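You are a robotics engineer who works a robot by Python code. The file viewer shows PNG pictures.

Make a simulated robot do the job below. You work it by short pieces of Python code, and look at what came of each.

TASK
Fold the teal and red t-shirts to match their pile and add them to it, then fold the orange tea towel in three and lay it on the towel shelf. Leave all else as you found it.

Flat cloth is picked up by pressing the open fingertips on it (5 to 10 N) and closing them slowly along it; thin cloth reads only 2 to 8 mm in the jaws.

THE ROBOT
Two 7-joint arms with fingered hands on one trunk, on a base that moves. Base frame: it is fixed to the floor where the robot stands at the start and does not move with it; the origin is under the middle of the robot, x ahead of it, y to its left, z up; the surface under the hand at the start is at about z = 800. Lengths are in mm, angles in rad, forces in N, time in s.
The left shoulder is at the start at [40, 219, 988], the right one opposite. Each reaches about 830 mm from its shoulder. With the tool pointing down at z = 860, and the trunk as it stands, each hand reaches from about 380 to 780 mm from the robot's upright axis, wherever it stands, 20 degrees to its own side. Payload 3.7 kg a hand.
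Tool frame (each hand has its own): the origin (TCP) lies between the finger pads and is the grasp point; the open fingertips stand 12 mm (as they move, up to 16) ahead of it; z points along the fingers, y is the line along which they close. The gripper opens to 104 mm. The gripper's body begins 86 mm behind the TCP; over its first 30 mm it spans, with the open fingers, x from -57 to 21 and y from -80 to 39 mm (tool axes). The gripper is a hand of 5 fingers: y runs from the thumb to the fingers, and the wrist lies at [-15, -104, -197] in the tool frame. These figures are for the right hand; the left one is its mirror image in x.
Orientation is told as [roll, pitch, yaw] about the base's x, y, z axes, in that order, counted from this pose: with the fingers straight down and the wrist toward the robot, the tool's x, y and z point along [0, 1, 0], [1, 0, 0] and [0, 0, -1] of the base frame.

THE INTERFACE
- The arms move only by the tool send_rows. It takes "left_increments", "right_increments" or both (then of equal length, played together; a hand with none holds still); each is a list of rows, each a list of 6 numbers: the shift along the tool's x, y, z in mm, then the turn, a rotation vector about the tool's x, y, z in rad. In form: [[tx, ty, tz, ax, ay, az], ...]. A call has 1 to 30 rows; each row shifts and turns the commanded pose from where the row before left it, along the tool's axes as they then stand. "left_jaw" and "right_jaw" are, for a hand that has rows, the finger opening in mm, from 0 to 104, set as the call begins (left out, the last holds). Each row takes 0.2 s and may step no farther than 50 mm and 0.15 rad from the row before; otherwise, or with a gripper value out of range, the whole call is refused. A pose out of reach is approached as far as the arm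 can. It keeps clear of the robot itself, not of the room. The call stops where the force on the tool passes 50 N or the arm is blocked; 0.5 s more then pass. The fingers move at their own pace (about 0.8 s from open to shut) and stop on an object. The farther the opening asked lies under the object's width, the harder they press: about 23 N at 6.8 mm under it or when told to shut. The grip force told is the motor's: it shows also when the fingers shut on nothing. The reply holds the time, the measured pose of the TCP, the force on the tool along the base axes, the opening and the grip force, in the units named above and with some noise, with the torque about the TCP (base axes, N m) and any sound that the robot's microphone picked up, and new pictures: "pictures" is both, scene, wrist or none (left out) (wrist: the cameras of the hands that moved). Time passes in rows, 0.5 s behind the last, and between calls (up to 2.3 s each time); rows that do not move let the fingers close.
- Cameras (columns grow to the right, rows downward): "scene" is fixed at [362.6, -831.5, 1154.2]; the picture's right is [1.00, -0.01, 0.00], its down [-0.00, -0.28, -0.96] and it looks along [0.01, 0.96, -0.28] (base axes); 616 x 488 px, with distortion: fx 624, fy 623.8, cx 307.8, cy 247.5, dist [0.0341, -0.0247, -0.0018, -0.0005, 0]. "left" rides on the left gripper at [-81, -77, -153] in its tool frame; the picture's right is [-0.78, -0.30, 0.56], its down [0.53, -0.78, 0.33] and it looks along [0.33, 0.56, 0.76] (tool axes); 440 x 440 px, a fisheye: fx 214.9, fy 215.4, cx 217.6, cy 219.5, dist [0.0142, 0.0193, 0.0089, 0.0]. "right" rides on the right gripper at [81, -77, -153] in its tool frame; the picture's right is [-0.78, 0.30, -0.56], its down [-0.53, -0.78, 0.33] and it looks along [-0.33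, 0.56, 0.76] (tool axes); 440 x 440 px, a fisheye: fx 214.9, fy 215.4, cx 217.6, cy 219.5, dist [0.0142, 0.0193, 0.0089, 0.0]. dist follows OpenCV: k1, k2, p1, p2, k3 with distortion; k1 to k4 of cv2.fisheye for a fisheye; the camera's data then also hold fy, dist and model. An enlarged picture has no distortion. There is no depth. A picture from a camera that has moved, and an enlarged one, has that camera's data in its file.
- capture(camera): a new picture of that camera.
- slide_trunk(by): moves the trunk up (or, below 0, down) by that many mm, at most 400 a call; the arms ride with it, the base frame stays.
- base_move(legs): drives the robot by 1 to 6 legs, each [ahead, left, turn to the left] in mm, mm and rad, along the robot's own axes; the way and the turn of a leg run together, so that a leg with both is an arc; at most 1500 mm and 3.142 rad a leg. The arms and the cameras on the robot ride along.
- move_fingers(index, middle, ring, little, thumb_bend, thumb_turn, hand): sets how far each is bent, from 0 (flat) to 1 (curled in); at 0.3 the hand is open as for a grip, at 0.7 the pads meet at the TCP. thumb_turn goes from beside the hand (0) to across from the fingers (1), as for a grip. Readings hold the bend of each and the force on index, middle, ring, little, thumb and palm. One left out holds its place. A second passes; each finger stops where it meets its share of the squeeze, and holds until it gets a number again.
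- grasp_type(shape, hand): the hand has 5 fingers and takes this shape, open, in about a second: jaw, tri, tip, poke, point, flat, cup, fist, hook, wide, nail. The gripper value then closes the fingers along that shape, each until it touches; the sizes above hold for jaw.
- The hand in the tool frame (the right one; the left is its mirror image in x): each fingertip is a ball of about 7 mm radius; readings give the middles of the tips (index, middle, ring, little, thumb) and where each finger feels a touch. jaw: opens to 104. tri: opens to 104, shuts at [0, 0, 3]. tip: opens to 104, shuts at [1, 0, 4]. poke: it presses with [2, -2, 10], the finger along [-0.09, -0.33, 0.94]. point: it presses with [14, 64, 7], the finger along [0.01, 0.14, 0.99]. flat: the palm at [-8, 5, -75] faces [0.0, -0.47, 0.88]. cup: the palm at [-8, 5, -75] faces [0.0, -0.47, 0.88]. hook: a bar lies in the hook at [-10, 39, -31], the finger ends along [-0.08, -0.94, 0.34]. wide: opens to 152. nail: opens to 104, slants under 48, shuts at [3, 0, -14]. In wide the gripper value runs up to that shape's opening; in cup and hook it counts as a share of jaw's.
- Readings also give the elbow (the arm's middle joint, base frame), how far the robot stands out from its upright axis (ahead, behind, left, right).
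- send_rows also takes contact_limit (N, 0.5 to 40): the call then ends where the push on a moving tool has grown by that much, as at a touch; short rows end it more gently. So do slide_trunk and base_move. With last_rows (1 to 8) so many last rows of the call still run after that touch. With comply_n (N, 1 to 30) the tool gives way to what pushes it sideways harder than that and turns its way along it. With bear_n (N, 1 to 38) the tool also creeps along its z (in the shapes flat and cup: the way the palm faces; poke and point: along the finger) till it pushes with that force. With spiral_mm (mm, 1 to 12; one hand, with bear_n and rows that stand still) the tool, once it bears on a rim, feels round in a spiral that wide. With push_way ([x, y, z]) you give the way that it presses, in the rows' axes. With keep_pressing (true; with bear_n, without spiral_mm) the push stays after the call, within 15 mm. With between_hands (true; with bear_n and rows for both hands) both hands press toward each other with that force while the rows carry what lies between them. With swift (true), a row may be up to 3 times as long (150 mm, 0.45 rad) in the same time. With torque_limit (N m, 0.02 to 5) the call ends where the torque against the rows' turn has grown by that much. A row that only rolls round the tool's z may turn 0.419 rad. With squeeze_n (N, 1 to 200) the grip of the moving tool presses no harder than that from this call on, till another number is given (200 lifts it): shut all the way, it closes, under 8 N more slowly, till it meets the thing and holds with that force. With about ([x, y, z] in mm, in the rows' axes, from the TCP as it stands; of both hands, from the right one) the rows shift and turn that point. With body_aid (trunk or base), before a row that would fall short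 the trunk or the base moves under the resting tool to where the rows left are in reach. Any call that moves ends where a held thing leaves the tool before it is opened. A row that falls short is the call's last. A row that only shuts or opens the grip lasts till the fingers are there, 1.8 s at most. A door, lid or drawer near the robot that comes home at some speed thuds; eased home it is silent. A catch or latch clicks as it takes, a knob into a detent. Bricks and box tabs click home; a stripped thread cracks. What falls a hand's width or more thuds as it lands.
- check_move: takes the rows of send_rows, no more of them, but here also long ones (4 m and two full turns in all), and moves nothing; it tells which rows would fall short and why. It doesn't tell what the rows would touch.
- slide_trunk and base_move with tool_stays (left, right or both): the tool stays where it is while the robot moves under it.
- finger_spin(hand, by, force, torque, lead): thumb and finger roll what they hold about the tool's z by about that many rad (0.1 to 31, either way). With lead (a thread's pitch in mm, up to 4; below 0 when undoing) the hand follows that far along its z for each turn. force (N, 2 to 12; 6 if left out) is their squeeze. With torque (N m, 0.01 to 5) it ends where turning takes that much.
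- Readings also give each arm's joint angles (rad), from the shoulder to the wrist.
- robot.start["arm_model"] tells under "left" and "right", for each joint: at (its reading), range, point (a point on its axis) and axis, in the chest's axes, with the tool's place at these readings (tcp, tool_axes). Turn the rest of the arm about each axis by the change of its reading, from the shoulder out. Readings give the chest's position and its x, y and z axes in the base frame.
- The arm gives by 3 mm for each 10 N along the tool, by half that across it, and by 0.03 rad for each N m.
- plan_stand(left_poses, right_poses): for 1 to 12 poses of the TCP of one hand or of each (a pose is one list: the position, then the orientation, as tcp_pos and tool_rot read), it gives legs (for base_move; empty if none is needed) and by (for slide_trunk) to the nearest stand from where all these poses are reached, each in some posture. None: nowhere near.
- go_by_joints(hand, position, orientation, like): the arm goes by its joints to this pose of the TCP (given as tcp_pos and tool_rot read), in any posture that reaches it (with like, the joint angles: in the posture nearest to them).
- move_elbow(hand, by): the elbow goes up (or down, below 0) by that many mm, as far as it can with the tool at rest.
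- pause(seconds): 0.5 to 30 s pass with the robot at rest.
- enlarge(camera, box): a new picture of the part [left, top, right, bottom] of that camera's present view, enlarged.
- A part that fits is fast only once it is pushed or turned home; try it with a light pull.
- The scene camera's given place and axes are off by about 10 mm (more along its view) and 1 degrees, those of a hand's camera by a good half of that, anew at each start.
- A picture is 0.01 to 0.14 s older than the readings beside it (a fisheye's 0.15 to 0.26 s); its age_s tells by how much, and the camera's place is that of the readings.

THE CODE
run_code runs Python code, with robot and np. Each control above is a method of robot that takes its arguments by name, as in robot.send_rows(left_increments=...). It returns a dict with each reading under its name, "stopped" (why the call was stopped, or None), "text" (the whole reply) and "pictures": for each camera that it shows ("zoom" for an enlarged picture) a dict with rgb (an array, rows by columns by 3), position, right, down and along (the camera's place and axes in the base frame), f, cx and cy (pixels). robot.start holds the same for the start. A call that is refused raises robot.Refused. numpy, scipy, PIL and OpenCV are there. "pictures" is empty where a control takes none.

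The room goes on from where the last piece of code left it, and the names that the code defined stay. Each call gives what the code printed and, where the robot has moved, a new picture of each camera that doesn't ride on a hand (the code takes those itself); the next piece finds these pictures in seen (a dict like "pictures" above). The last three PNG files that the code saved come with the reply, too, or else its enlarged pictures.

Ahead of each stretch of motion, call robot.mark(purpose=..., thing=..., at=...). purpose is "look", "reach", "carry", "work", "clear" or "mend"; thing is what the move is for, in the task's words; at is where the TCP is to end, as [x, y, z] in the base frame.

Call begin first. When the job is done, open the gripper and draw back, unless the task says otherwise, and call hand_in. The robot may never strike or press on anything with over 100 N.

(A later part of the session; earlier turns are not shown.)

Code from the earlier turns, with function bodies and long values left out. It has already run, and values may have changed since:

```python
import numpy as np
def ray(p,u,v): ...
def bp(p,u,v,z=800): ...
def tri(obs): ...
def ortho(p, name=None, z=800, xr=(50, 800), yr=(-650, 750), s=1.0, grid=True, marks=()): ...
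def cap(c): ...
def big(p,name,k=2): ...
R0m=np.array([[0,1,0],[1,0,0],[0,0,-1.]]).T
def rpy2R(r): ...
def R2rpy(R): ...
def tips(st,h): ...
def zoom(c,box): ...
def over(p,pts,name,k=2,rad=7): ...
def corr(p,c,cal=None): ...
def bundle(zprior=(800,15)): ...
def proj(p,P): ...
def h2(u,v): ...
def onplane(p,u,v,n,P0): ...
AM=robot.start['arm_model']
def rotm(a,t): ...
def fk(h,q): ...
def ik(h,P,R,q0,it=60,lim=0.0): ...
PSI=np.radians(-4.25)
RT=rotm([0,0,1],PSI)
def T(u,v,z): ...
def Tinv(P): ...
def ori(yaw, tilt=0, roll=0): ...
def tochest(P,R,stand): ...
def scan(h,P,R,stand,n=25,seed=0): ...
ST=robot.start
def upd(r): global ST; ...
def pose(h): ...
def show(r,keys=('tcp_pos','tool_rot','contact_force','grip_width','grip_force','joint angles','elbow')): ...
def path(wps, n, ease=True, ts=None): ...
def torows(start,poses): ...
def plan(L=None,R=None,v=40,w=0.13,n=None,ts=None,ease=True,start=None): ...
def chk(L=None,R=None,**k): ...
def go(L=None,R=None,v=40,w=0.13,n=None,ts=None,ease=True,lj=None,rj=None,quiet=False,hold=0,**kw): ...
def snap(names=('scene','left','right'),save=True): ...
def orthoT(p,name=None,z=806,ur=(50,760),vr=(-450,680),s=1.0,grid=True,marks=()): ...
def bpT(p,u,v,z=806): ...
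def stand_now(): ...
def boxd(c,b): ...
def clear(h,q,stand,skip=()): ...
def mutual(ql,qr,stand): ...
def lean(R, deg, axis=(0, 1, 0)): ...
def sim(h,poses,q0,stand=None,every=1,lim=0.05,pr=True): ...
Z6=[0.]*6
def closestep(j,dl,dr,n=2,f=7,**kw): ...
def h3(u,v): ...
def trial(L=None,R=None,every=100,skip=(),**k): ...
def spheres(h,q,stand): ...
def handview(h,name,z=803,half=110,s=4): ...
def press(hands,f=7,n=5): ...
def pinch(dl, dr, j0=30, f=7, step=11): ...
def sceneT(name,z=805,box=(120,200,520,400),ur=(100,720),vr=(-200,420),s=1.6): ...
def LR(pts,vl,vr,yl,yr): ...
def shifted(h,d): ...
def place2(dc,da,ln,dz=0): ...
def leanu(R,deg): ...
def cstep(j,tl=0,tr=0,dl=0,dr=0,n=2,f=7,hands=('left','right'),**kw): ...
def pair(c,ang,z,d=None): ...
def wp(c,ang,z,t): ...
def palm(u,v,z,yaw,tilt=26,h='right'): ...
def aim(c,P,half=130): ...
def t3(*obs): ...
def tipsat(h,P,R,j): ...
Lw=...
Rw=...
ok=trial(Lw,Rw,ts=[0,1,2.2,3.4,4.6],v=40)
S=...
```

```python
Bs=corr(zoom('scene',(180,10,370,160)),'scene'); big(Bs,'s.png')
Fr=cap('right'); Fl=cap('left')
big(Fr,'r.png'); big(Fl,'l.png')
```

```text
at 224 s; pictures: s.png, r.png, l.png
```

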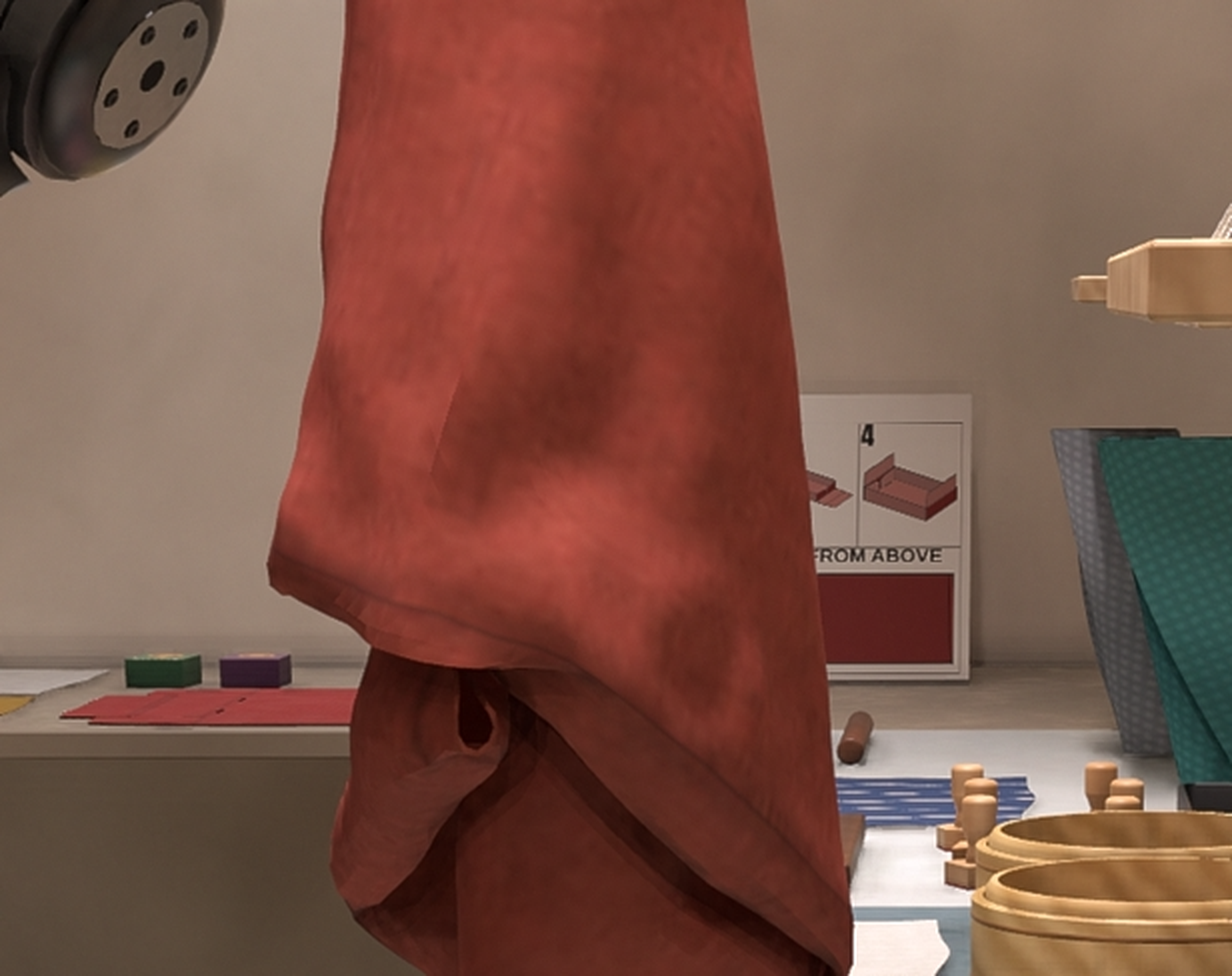

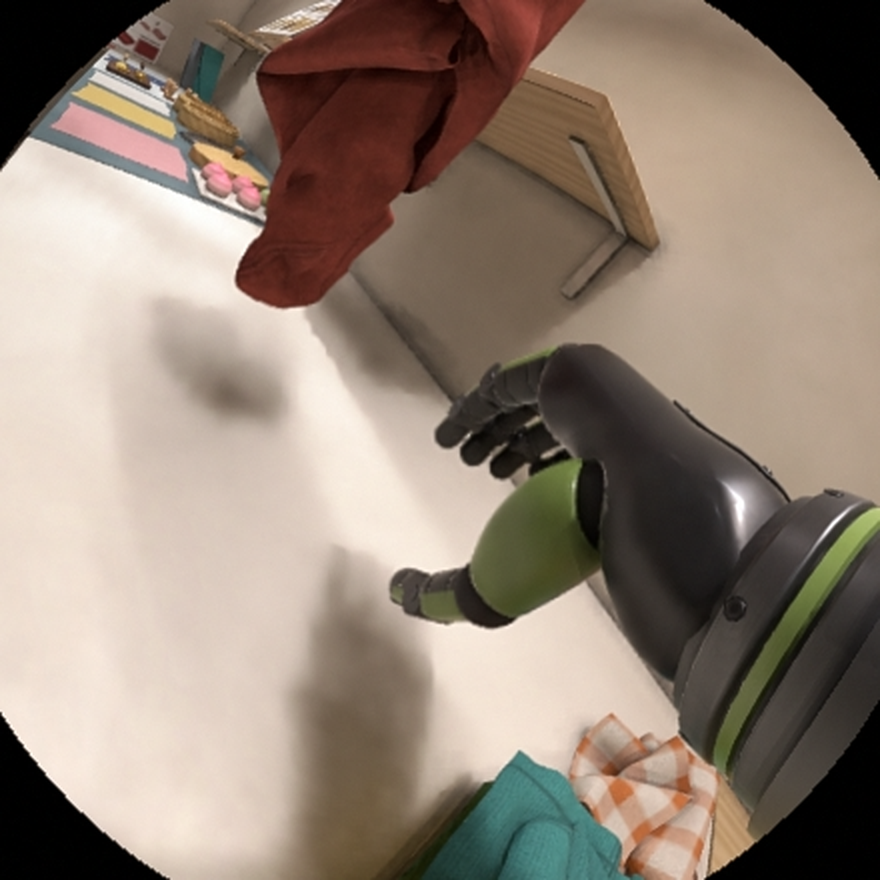

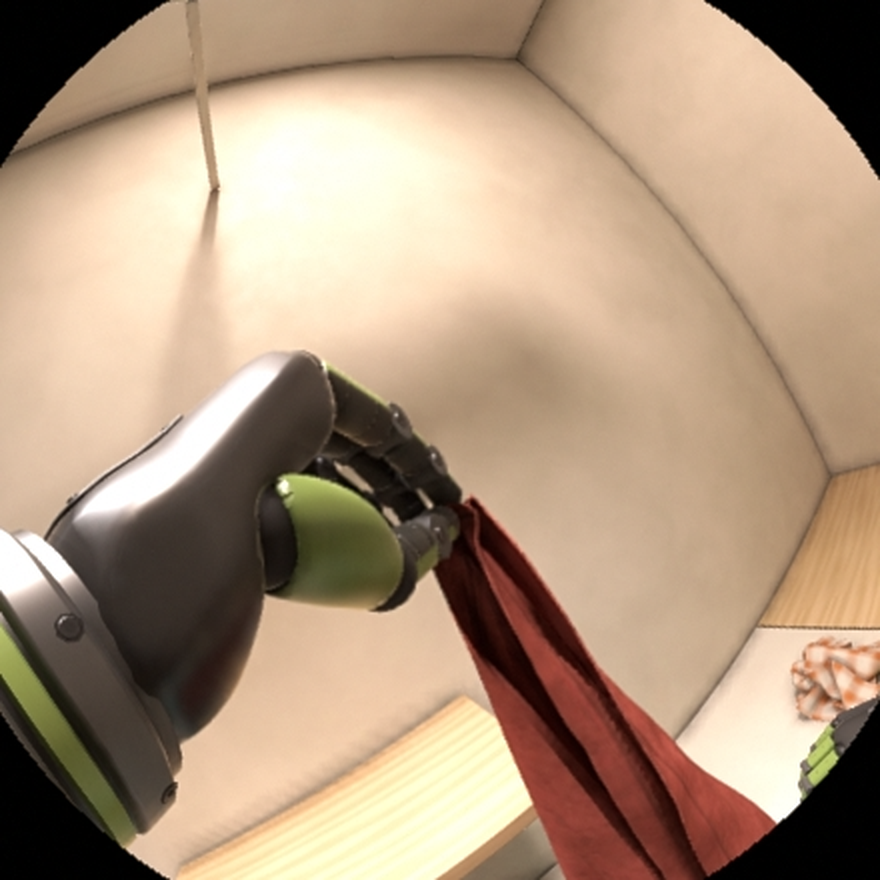

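```python
Br=corr(zoom('right',(130,0,280,110)),'right'); big(Br,'r.png')
Bs2=corr(zoom('scene',(190,70,370,213)),'scene'); big(Bs2,'s.png')
Bl=corr(zoom('left',(240,320,400,440)),'left'); big(Bl,'l.png')
print(Br['rgb'].shape,Bl['rgb'].shape,Tinv(Br['position']),Tinv(Bl['position']))
```

```text
(440, 440, 3) (440, 440, 3) [ 178.53618982 -102.44813559 1002.81763139] [ 138.62420991  208.50461506 1435.8372358 ]
at 227 s; pictures: r.png, s.png, l.png
```

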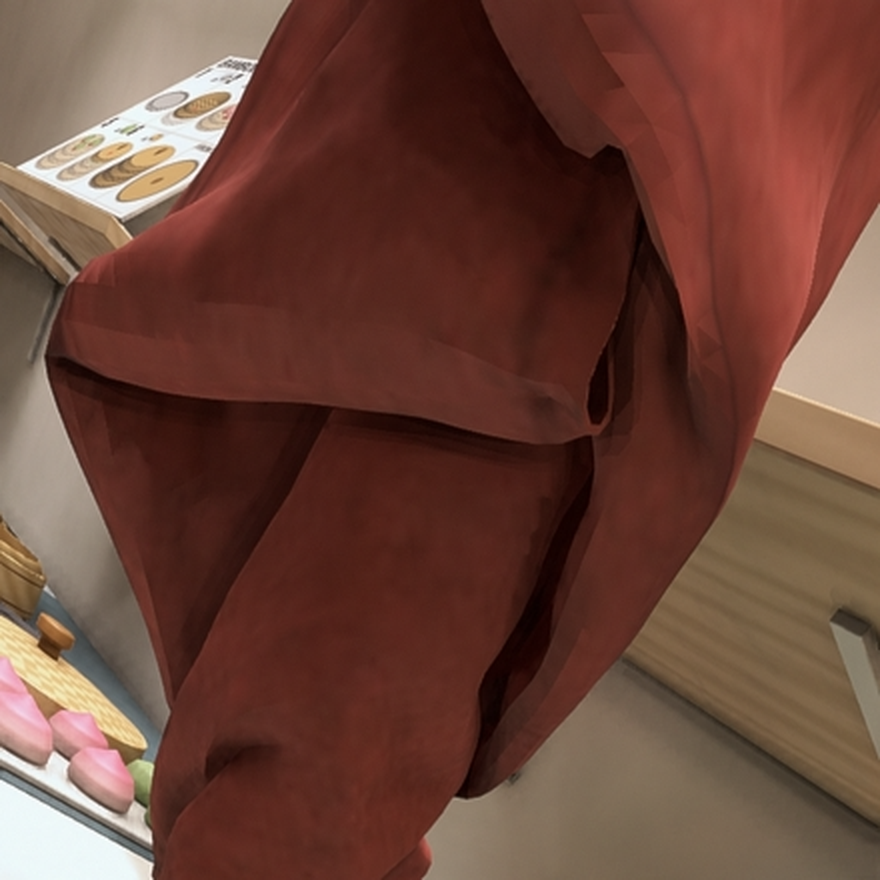

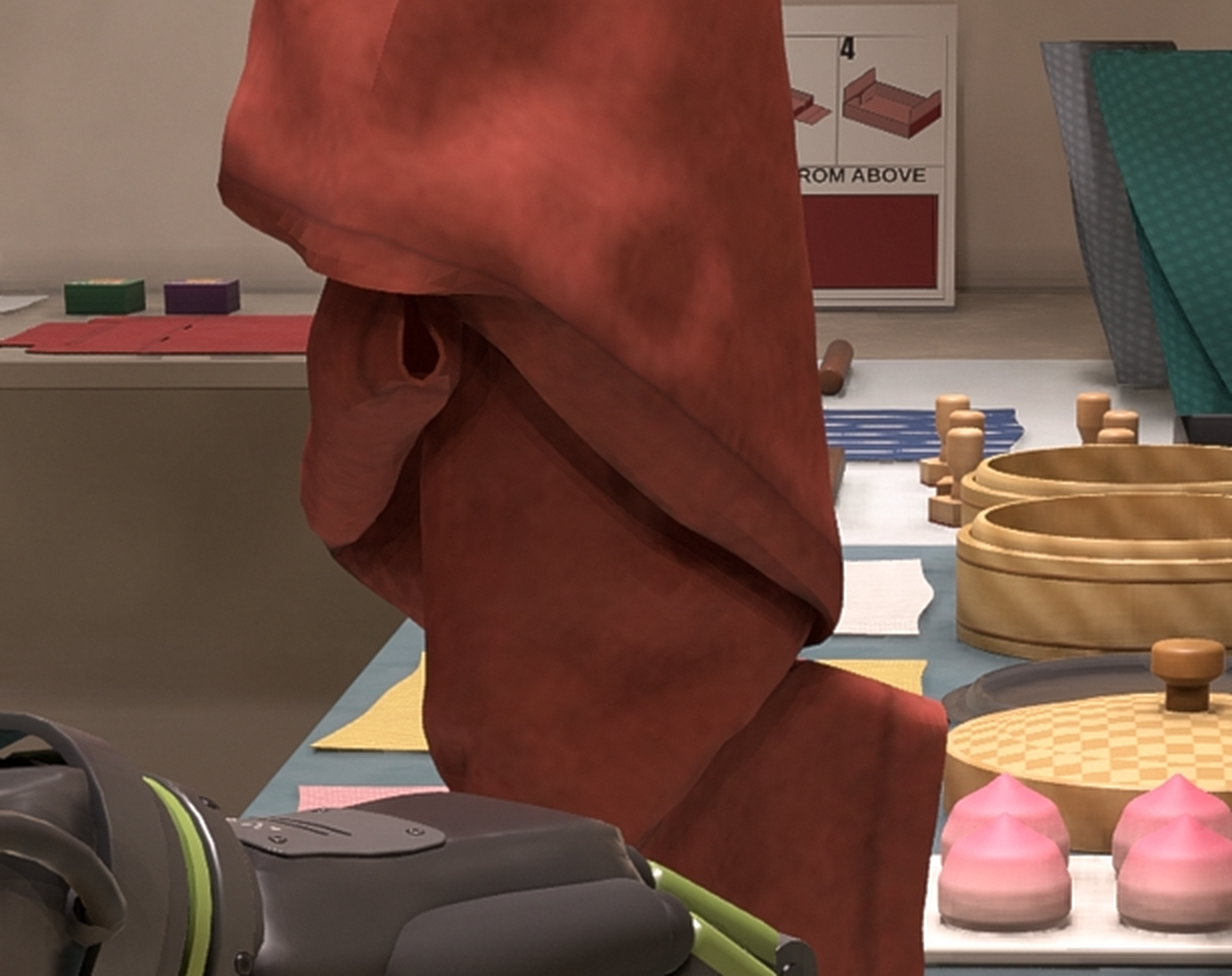

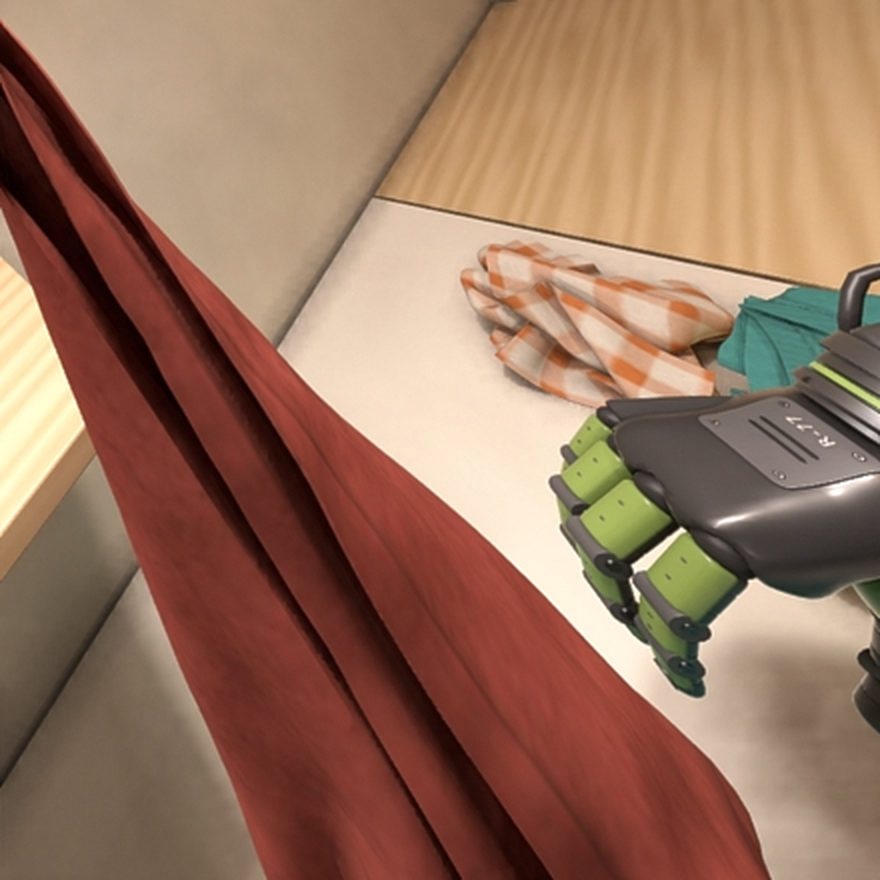

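```python
Wr=corr(zoom('right',(60,0,380,200)),'right'); big(Wr,'r.png')
Wl=corr(zoom('left',(200,240,440,440)),'left'); big(Wl,'l.png')
print(t3((Bs,268,578),(S['right'],386,62)))
print(t3((Bs2,420,380),(Br,595,430)),t3((Bs2,330,545),(Br,48,358)),t3((Bs2,825,640),(Br,475,797)))
```

```text
(array([ 245.5,  154.4, 1095. ]), [[3.0, 3.0], [-0.0, -4.0]])
(array([ 298.5,   81.5, 1064.5]), [[-0.0, -0.0], [-0.0, 0.0]]) (array([ 256.1,  222.1, 1010. ]), [[0.0, 0.0], [-0.0, -0.0]]) (array([ 378.9,  154.3, 1001.4]), [[-1.0, -7.0], [-2.0, 5.0]])
at 227 s; pictures: r.png, l.png
```

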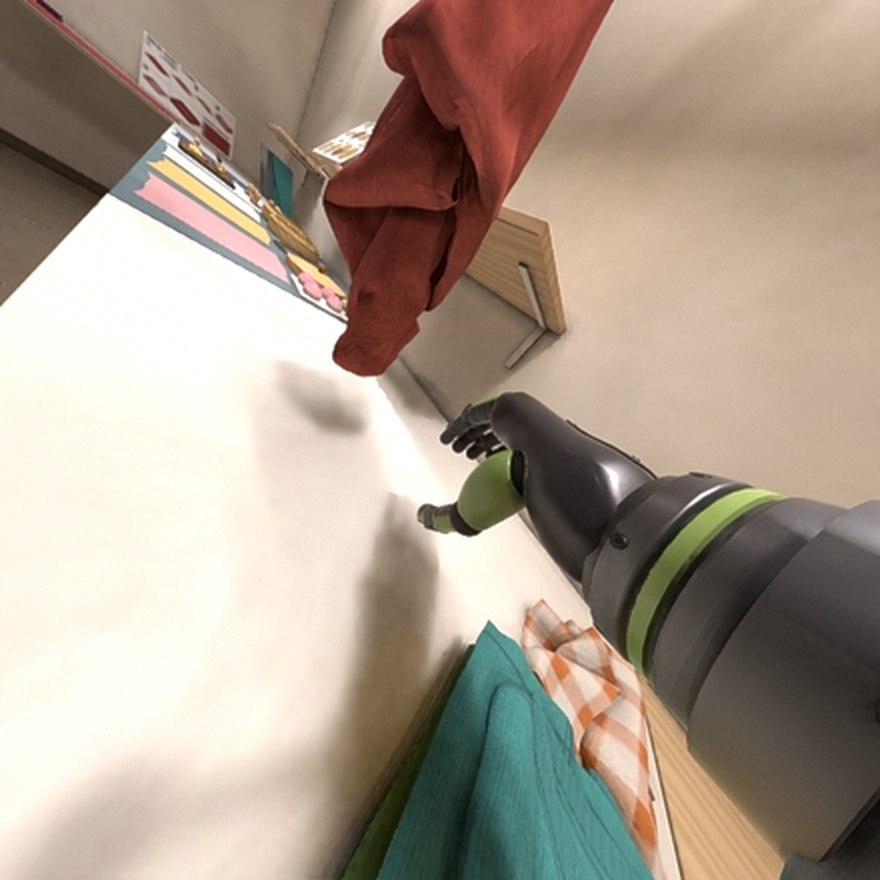

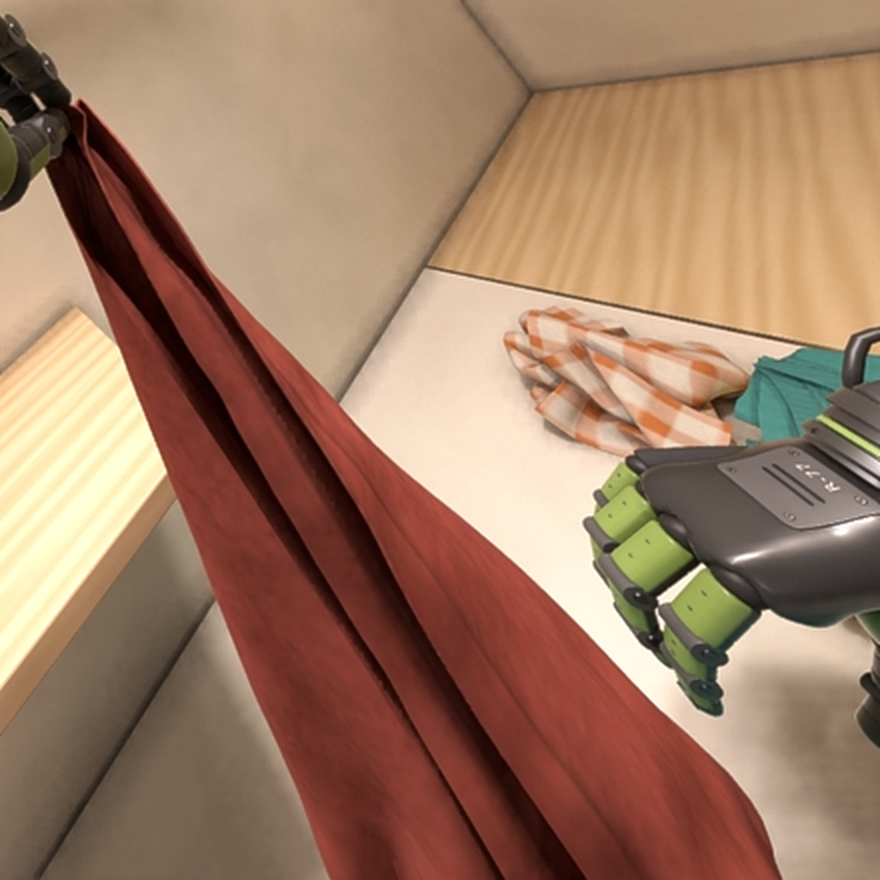

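```python
Cr=corr(zoom('right',(140,0,250,60)),'right'); big(Cr,'r.png')
Cs=corr(zoom('scene',(200,60,300,139)),'scene'); big(Cs,'s.png')
print(proj(Cr,T(245,154,1095))*2, proj(Wl,T(245,154,1095))*2)
```

```text
[ 325.08495221 -291.47232134] [ 923.26694698 1338.39281792]
at 227 s; pictures: r.png, s.png
```

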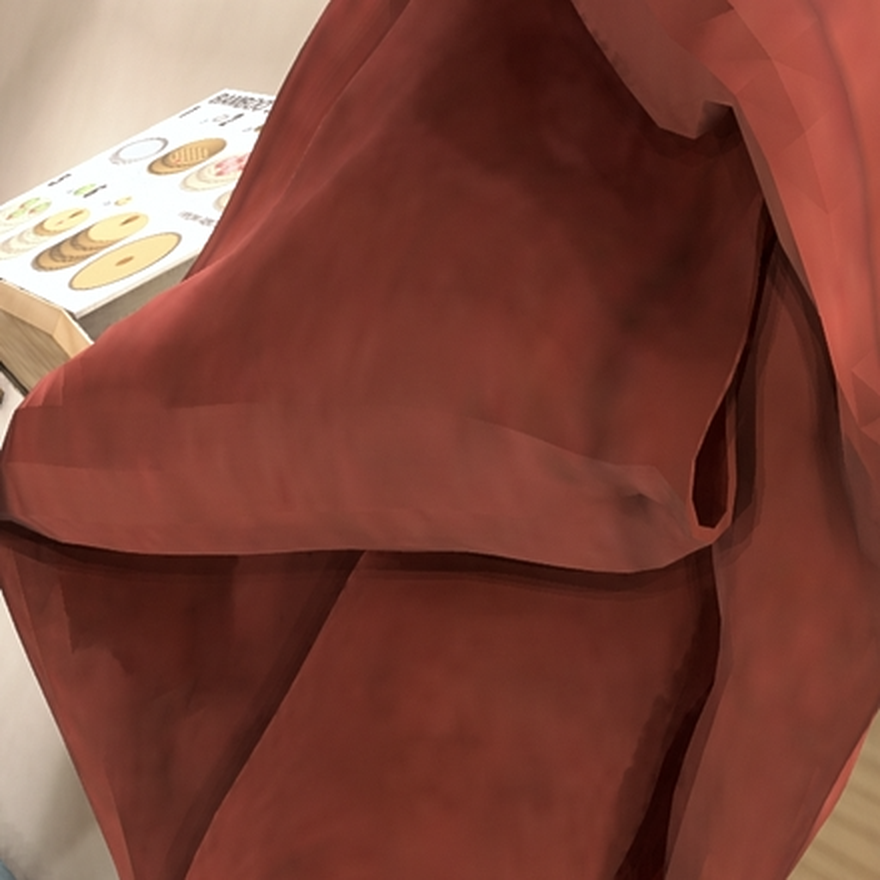

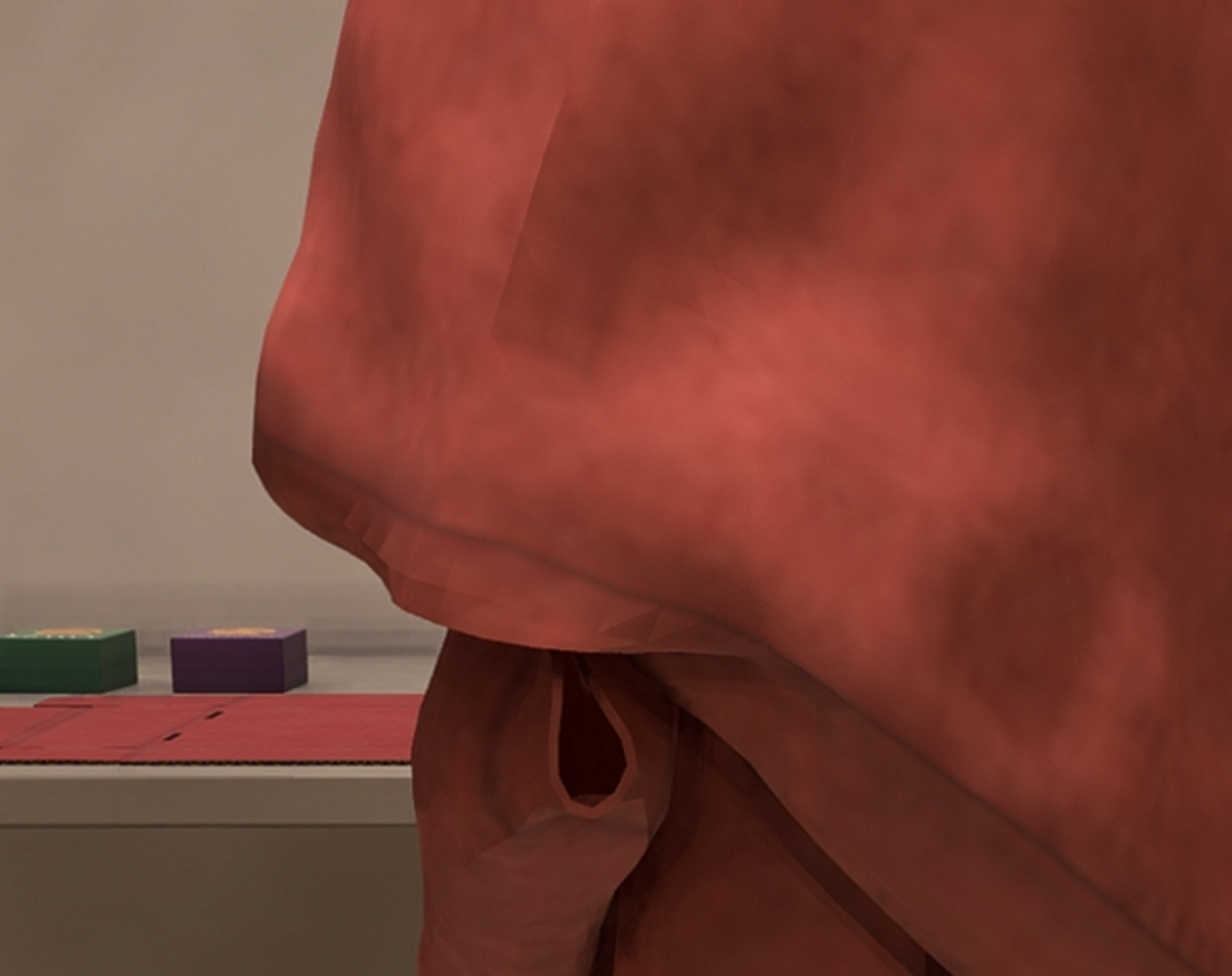

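```python
def hs(g,pitch=0,roll=90):
    # right hand, fingers level along azimuth g, rolled so that the back of the hand faces right
    return rotm([0,0,1],PSI+np.radians(g))@rotm([0,1,0],np.radians(pitch))@rotm([1,0,0],np.radians(roll))@rotm([0,1,0],-np.pi/2)@R0m
print(np.round(RT.T@hs(0),2), ST['stands out'], stand_now())
def hypo(dstand,L=None,R=None,every=4,**k):
    sd=np.array(stand_now()); d=np.array(dstand,float); s2=tuple(sd+[d[0],d[1],0,d[2]])
    st={h:(pose(h)[0]+RT@d,pose(h)[1]) for h in('left','right')}
    rows,PP=plan(L,R,start=st,**k); Q={}
    for h in PP: Q[h]=sim(h,PP[h],ST[h+'_joint angles'],stand=s2,every=every,lim=0.03)
    if len(Q)==2: print('mutual',min((mutual(a,b,s2),i) for i,(a,b) in enumerate(zip(Q['left'],Q['right']))))
    return Q
Lw=[(T(315,215,1410),ori(45,68,0)),(T(315,215,1410),ori(45,68,0))]
Rw=[(T(195,85,1055),hs(20,0,80)),(T(315,150,1065),hs(15,0,85))]
Q=hypo((-110,50,0),Lw,Rw,ts=[0,3,4])
```

```text
[[ 0.  0.  1.]
 [ 0. -1.  0.]
 [ 1.  0. -0.]] [513.0, 373.0, 513.0, 585.0] (np.float64(-112.76476411144533), np.float64(107.33833413506143), np.float64(0.010112316031908741), np.float64(1114.6))
left 0 [ 204.  209. 1423.] err 0.1 [ 2.17  0.82 -1.13  1.88  1.28 -0.81  0.83] (359, 'fingers', 'shelf')
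left 4 [ 246.  211. 1418.] err 0.0 [ 2.24  0.68 -1.25  1.9   0.87 -1.11  1.13] (335, 'fingers', 'shelf')
left 8 [ 284.  213. 1414.] err 0.0 [ 2.31  0.46 -1.41  1.8   0.61 -1.49  1.29] (314, 'fingers', 'shelf')
left 12 [ 307.  215. 1411.] err 0.0 [ 2.35  0.19 -1.57  1.55  0.49 -1.79  1.34] (293, 'thumb', 'shelf')
left 16 [ 315.  215. 1410.] err 0.0 [ 2.35 -0.06 -1.71  1.19  0.44 -1.97  1.31] (276, 'thumb', 'shelf')
left 20 [ 315.  215. 1410.] err 0.0 [ 2.35 -0.06 -1.71  1.19  0.44 -1.97  1.31] (276, 'thumb', 'shelf')
left 22 [ 315.  215. 1410.] err 0.0 [ 2.35 -0.06 -1.71  1.19  0.44 -1.97  1.31] (276, 'thumb', 'shelf')
right 0 [228.  10. 911.] err 0.0 [ 1.41  1.27 -1.72  2.15  1.16 -0.16  0.24] (86, 'wrist', 'pile')
right 4 [212.  16. 961.] err 0.0 [ 0.37  1.26 -0.65  2.35  0.14 -0.29  1.36] (101, 'wrist', 'pile')
right 7 [204.  29. 996.] err 2.4 [ 0.02  0.92 -0.31  2.48 -0.06 -0.53  1.48] (95, 'elbow', 'wood')
right 8 [ 202.   34. 1006.] err 10.8 [-0.08  0.54 -0.15  2.48  0.21 -0.56  1.02] (125, 'wrist', 'pile')
right 9 [ 201.   40. 1015.] err 17.6 [-0.14  0.07 -0.01  2.48  0.49 -0.65  0.47] (132, 'wrist', 'pile')
right 10 [ 199.   46. 1024.] err 21.8 [-0.19 -0.35  0.05  2.48  0.62 -0.72  0.08] (139, 'wrist', 'table')
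right 11 [ 198.   52. 1031.] err 22.9 [-0.26 -0.37 -0.09  2.48  0.38 -0.55  0.29] (142, 'wrist', 'table')
right 12 [ 197.   59. 1038.] err 20.3 [-0.3  -0.37 -0.25  2.48 -0.08 -0.44  0.7 ] (150, 'wrist', 'table')
right 13 [ 197.   66. 1044.] err 14.4 [-0.31 -0.37 -0.39  2.48 -0.58 -0.46  1.17] (163, 'wrist', 'table')
right 14 [ 196.   73. 1049.] err 5.7 [-0.31 -0.37 -0.51  2.48 -0.92 -0.57  1.49] (178, 'wrist', 'table')
right 16 [ 196.   88. 1056.] err 0.0 [-0.24 -0.37 -0.69  2.41 -1.32 -0.8   1.91] (192, 'wrist', 'table')
right 20 [ 290.  138. 1065.] err 0.0 [ 0.23 -0.37 -0.66  2.01 -1.33 -1.11  2.14] (135, 'fore', 'table')
right 22 [ 315.  150. 1065.] err 0.2 [ 0.33 -0.37 -0.65  1.89 -1.31 -1.16  2.21] (120, 'fore', 'table')
mutual ((151, 'fore', 'cam'), 20)
at 227 s; pictures: none, as the robot has not moved
```

```python
print(np.round(AM['left']['range'],2).tolist(),np.round(AM['right']['range'],2).tolist())
Lw=[(T(285,280,1415),ori(10,62,0)),(T(315,310,1410),ori(42,62,0)),(T(315,310,1410),ori(42,62,0))]
Rw=[(T(235,110,985),ori(45,55,35)),(T(205,190,1050),hs(25,5,75)),(T(315,245,1065),hs(20,0,80))]
Q=hypo((-140,30,0),Lw,Rw,ts=[0,1.5,3,4],every=3)
```

```text
[[-1.15, 2.97], [-0.4, 2.57], [-2.57, 2.57], [0.03, 2.51], [-2.86, 2.86], [-2.01, 2.01], [-3.0, 3.0]] [[-1.15, 2.97], [-0.4, 2.57], [-2.57, 2.57], [0.03, 2.51], [-2.86, 2.86], [-2.01, 2.01], [-3.0, 3.0]]
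left 0 [ 174.  191. 1423.] err 0.0 [ 2.17  0.82 -1.13  1.88  1.29 -0.81  0.81] (379, 'fingers', 'shelf')
left 3 [ 204.  215. 1421.] err 0.0 [ 2.19  0.81 -1.18  1.88  1.1  -0.92  0.93] (360, 'fingers', 'shelf')
left 6 [ 237.  240. 1419.] err 0.0 [ 2.22  0.77 -1.24  1.87  0.91 -1.07  1.04] (342, 'fingers', 'shelf')
left 9 [ 263.  261. 1417.] err 0.0 [ 2.24  0.71 -1.32  1.84  0.75 -1.25  1.13] (327, 'fingers', 'shelf')
left 12 [ 282.  277. 1415.] err 0.0 [ 2.27  0.61 -1.4   1.78  0.62 -1.43  1.19] (317, 'fingers', 'shelf')
left 15 [ 293.  288. 1414.] err 0.0 [ 2.29  0.54 -1.45  1.71  0.55 -1.56  1.22] (310, 'fingers', 'shelf')
left 18 [ 303.  298. 1412.] err 0.0 [ 2.29  0.47 -1.51  1.63  0.51 -1.65  1.24] (301, 'thumb', 'shelf')
left 21 [ 310.  305. 1411.] err 0.0 [ 2.3   0.4  -1.56  1.54  0.47 -1.73  1.24] (292, 'thumb', 'shelf')
left 24 [ 315.  309. 1410.] err 0.0 [ 2.3   0.32 -1.6   1.43  0.44 -1.82  1.25] (286, 'thumb', 'shelf')
left 27 [ 315.  310. 1410.] err 0.1 [ 2.3   0.27 -1.62  1.38  0.43 -1.85  1.24] (284, 'thumb', 'shelf')
left 30 [ 315.  310. 1410.] err 0.1 [ 2.3   0.27 -1.62  1.38  0.43 -1.85  1.24] (284, 'thumb', 'shelf')
left 33 [ 315.  310. 1410.] err 0.1 [ 2.3   0.27 -1.62  1.38  0.43 -1.85  1.24] (284, 'thumb', 'shelf')
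left 35 [ 315.  310. 1410.] err 0.1 [ 2.3   0.27 -1.62  1.38  0.43 -1.85  1.24] (284, 'thumb', 'shelf')
right 0 [200.  -8. 909.] err 0.1 [ 1.46  1.26 -1.77  2.13  1.26 -0.15  0.14] (92, 'flange', 'pile')
right 3 [213.  19. 926.] err 0.0 [ 1.29  1.18 -1.57  2.05  2.03 -0.16 -0.59] (82, 'wrist', 'pile')
right 6 [225.  50. 945.] err 0.0 [ 1.01  1.07 -1.21  1.94  2.32 -0.28 -0.88] (73, 'wrist', 'pile')
right 9 [233.  78. 963.] err 0.0 [ 0.87  0.93 -1.03  1.84  2.47 -0.4  -1.03] (65, 'wrist', 'pile')
right 12 [235. 104. 980.] err 0.0 [ 0.8   0.8  -0.91  1.75  2.58 -0.51 -1.12] (58, 'wrist', 'pile')
right 15 [232. 126. 998.] err 0.0 [ 0.63  0.74 -0.82  1.92  2.63 -0.17 -1.14] (58, 'fore', 'pile')
right 18 [ 223.  146. 1016.] err 0.0 [ 0.44  0.58 -0.77  2.13  2.58  0.34 -1.18] (104, 'wrist', 'table')
right 21 [ 214.  164. 1033.] err 0.0 [ 0.29  0.24 -0.79  2.23  2.37  0.76 -1.25] (134, 'wrist', 'table')
right 24 [ 206.  182. 1046.] err 0.0 [ 0.18 -0.15 -0.86  2.15  1.99  1.04 -1.21] (169, 'fore', 'table')
right 27 [ 210.  200. 1054.] err 0.0 [ 0.17 -0.35 -0.9   2.    1.78  1.16 -1.09] (180, 'fore', 'table')
right 30 [ 246.  220. 1061.] err 0.0 [ 0.34 -0.37 -0.88  1.82  1.8   1.25 -0.95] (154, 'elbow', 'table')
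right 33 [ 299.  240. 1065.] err 0.0 [ 0.57 -0.37 -0.87  1.57  1.89  1.33 -0.76] (109, 'elbow', 'table')
right 35 [ 315.  245. 1065.] err 0.1 [ 0.64 -0.37 -0.87  1.48  1.92  1.35 -0.7 ] (102, 'elbow', 'table')
mutual ((142, 'upper', 'wrist'), 28)
at 227 s; pictures: none, as the robot has not moved
```

```python
robot.mark(purpose='carry',thing='red t-shirt',at=T(315,300,1415).tolist())
r=upd(robot.base_move(legs=[[-140,40,0]])); show(r)
Lw=[(T(315,300,1415),ori(28,60,0))]
Rw=[(T(235,105,985),ori(42,52,35))]
ok=trial(Lw,Rw,v=30,w=0.1); print(ok)
if ok[0] and ok[1]>25:
    r=go(Lw,Rw,v=30,w=0.1)
    S=snap()
```

```text
t 229.2 stopped: None base [-242.6, 166.5, -0.072] chest [-240.5, 165.5, 1114.6]
  left T [171.0, 199.0, 1424.0] tcp_pos=[184.8, 185.7, 1423.7] tool_rot=[0.005, -1.046, -0.819] contact_force=[0.4, -0.1, -0.6] grip_width=6.0 grip_force=22.1 joint angles=[2.171, 0.822, -1.121, 1.883, 1.306, -0.805, 0.805] elbow=[15.2, 589.4, 1253.5]
  right T [197.0, -1.0, 908.0] tcp_pos=[196.4, -15.6, 907.6] tool_rot=[0.009, -0.527, 0.797] contact_force=[1.0, 0.6, -0.2] grip_width=59.6 grip_force=0.0 joint angles=[1.433, 1.272, -1.74, 2.154, 1.19, -0.173, 0.194] elbow=[-130.7, -359.2, 1096.3]
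clear {'left': ((296, 'thumb', 'shelf'), 14), 'right': ((65, 'wrist', 'pile'), 13)} mutual ((337, 'wrist', 'knuckle'), 14) end q {'left': [2.33, 0.37, -1.57, 1.49, 0.54, -1.68, 1.25], 'right': [0.8, 0.85, -0.92, 1.79, 2.59, -0.46, -1.08]}
15 rows; every row is in reach
left fingertips at the last pose, as now bent (base frame): [[348.0, 274.0, 1424.0], [339.0, 289.0, 1422.0], [329.0, 303.0, 1420.0], [314.0, 313.0, 1428.0], [337.0, 276.0, 1414.0]]
right fingertips at the last pose, as now bent (base frame): [[257.0, 107.0, 1014.0], [272.0, 101.0, 1008.0], [285.0, 92.0, 1006.0], [297.0, 76.0, 1008.0], [225.0, 75.0, 953.0]]
(True, 65, 337)
t 233.1 stopped: None base [-242.5, 166.5, -0.072] chest [-239.1, 165.9, 1115.5]
  left T [317.0, 300.0, 1415.0] tcp_pos=[338.4, 275.7, 1415.0] tool_rot=[-0.003, -1.046, 0.42] contact_force=[-0.4, -0.4, -1.5] grip_width=6.0 grip_force=22.3 joint angles=[2.327, 0.372, -1.562, 1.496, 0.539, -1.686, 1.246] elbow=[43.3, 463.2, 1324.7]
  right T [238.0, 104.0, 985.0] tcp_pos=[244.7, 86.2, 984.9] tool_rot=[0.609, -0.905, 0.658] contact_force=[0.1, 0.8, -0.7] grip_width=59.4 grip_force=0.1 joint angles=[0.752, 0.815, -0.836, 1.791, 2.459, -0.49, -0.97] elbow=[-70.9, -286.7, 956.0]
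   left joints allow a turn about the tool's z of: [2.269, -1.396] | right joints allow a turn about the tool's z of: [1.222, -2.618]
at 234 s; pictures: scene, scene.png, left.png, right.png
```

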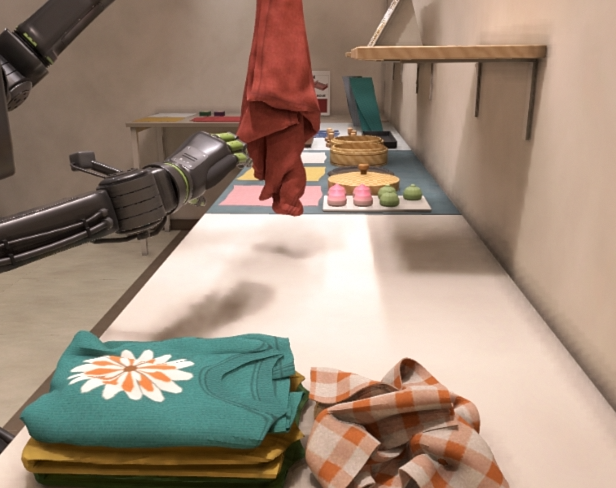

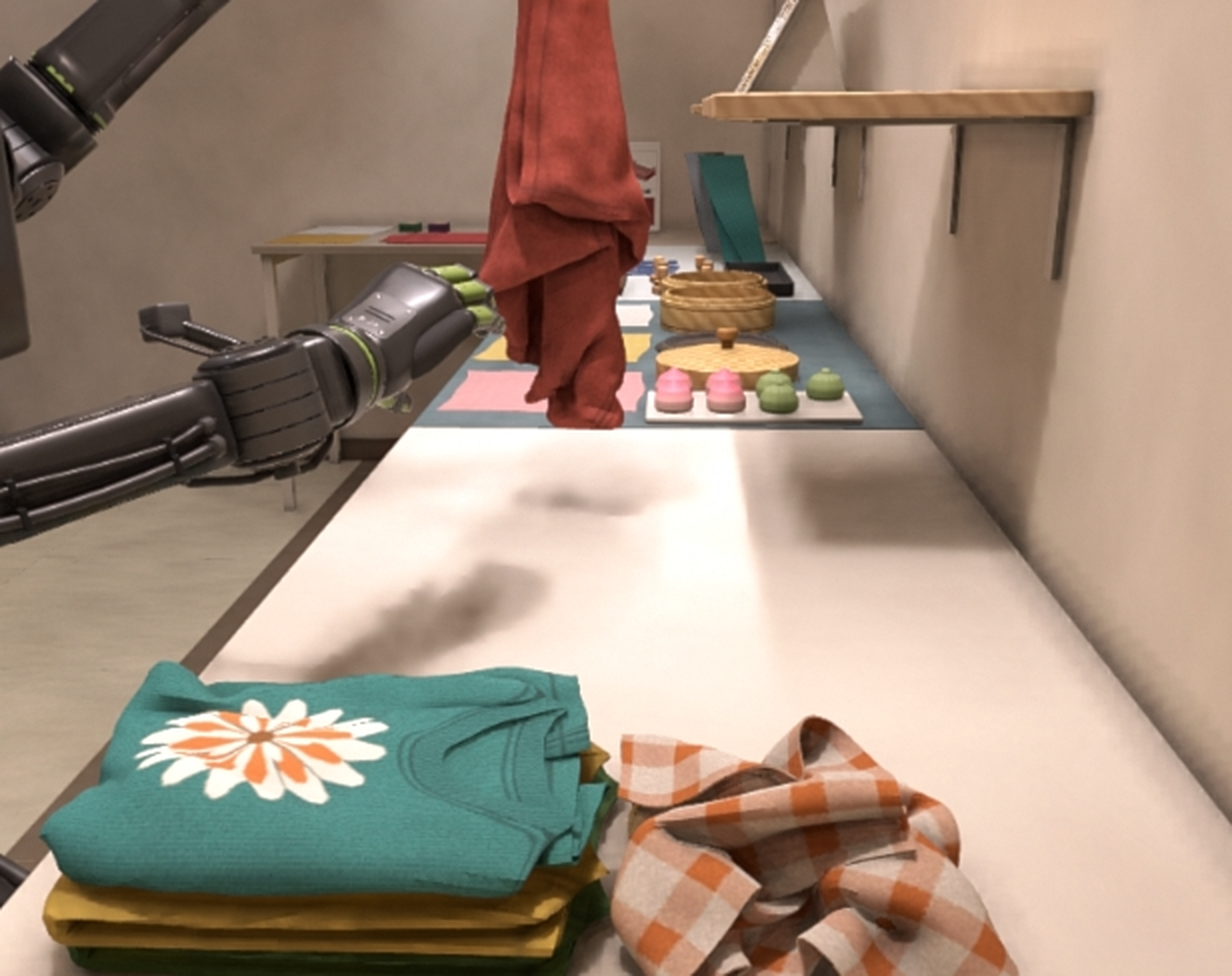

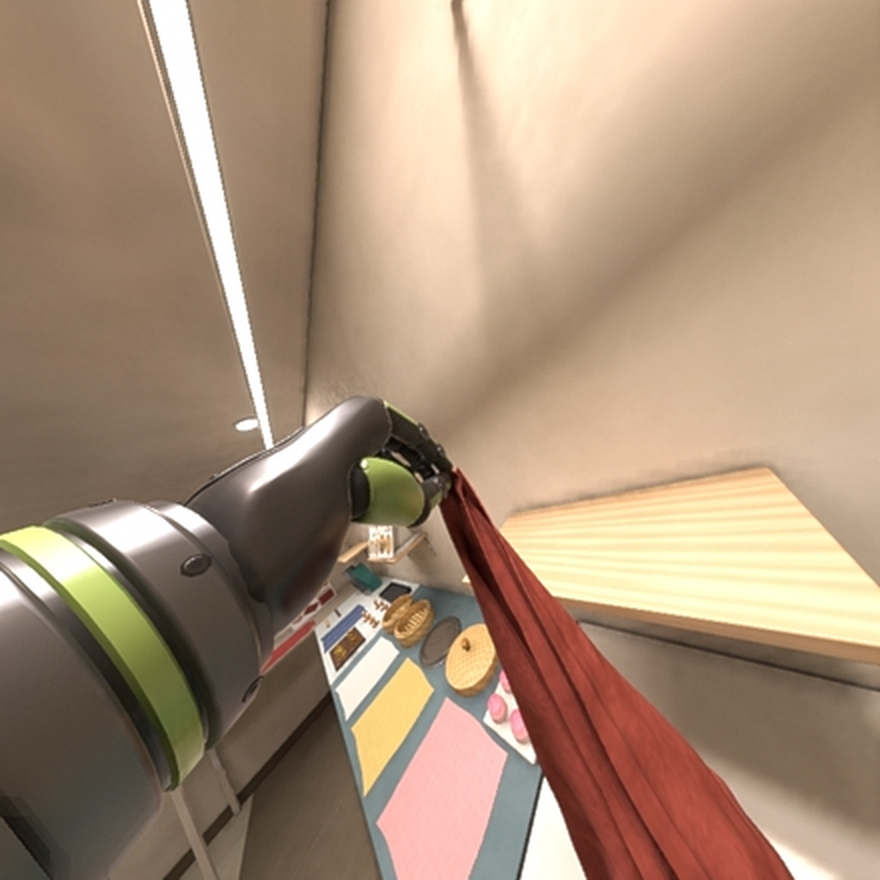

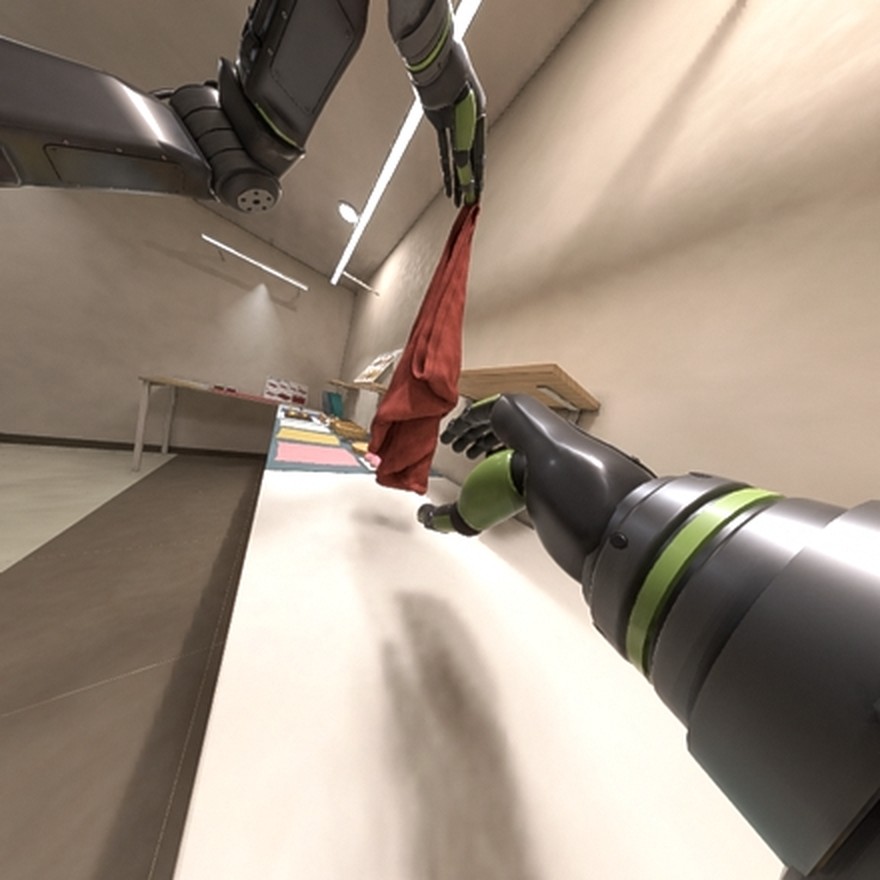

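```python
Bs=aim('scene',T(300,250,1090),120); Br=aim('right',T(300,250,1090),110)
big(Bs,'s.png'); big(Br,'r.png')
```

```text
at 236 s; pictures: s.png, r.png
```

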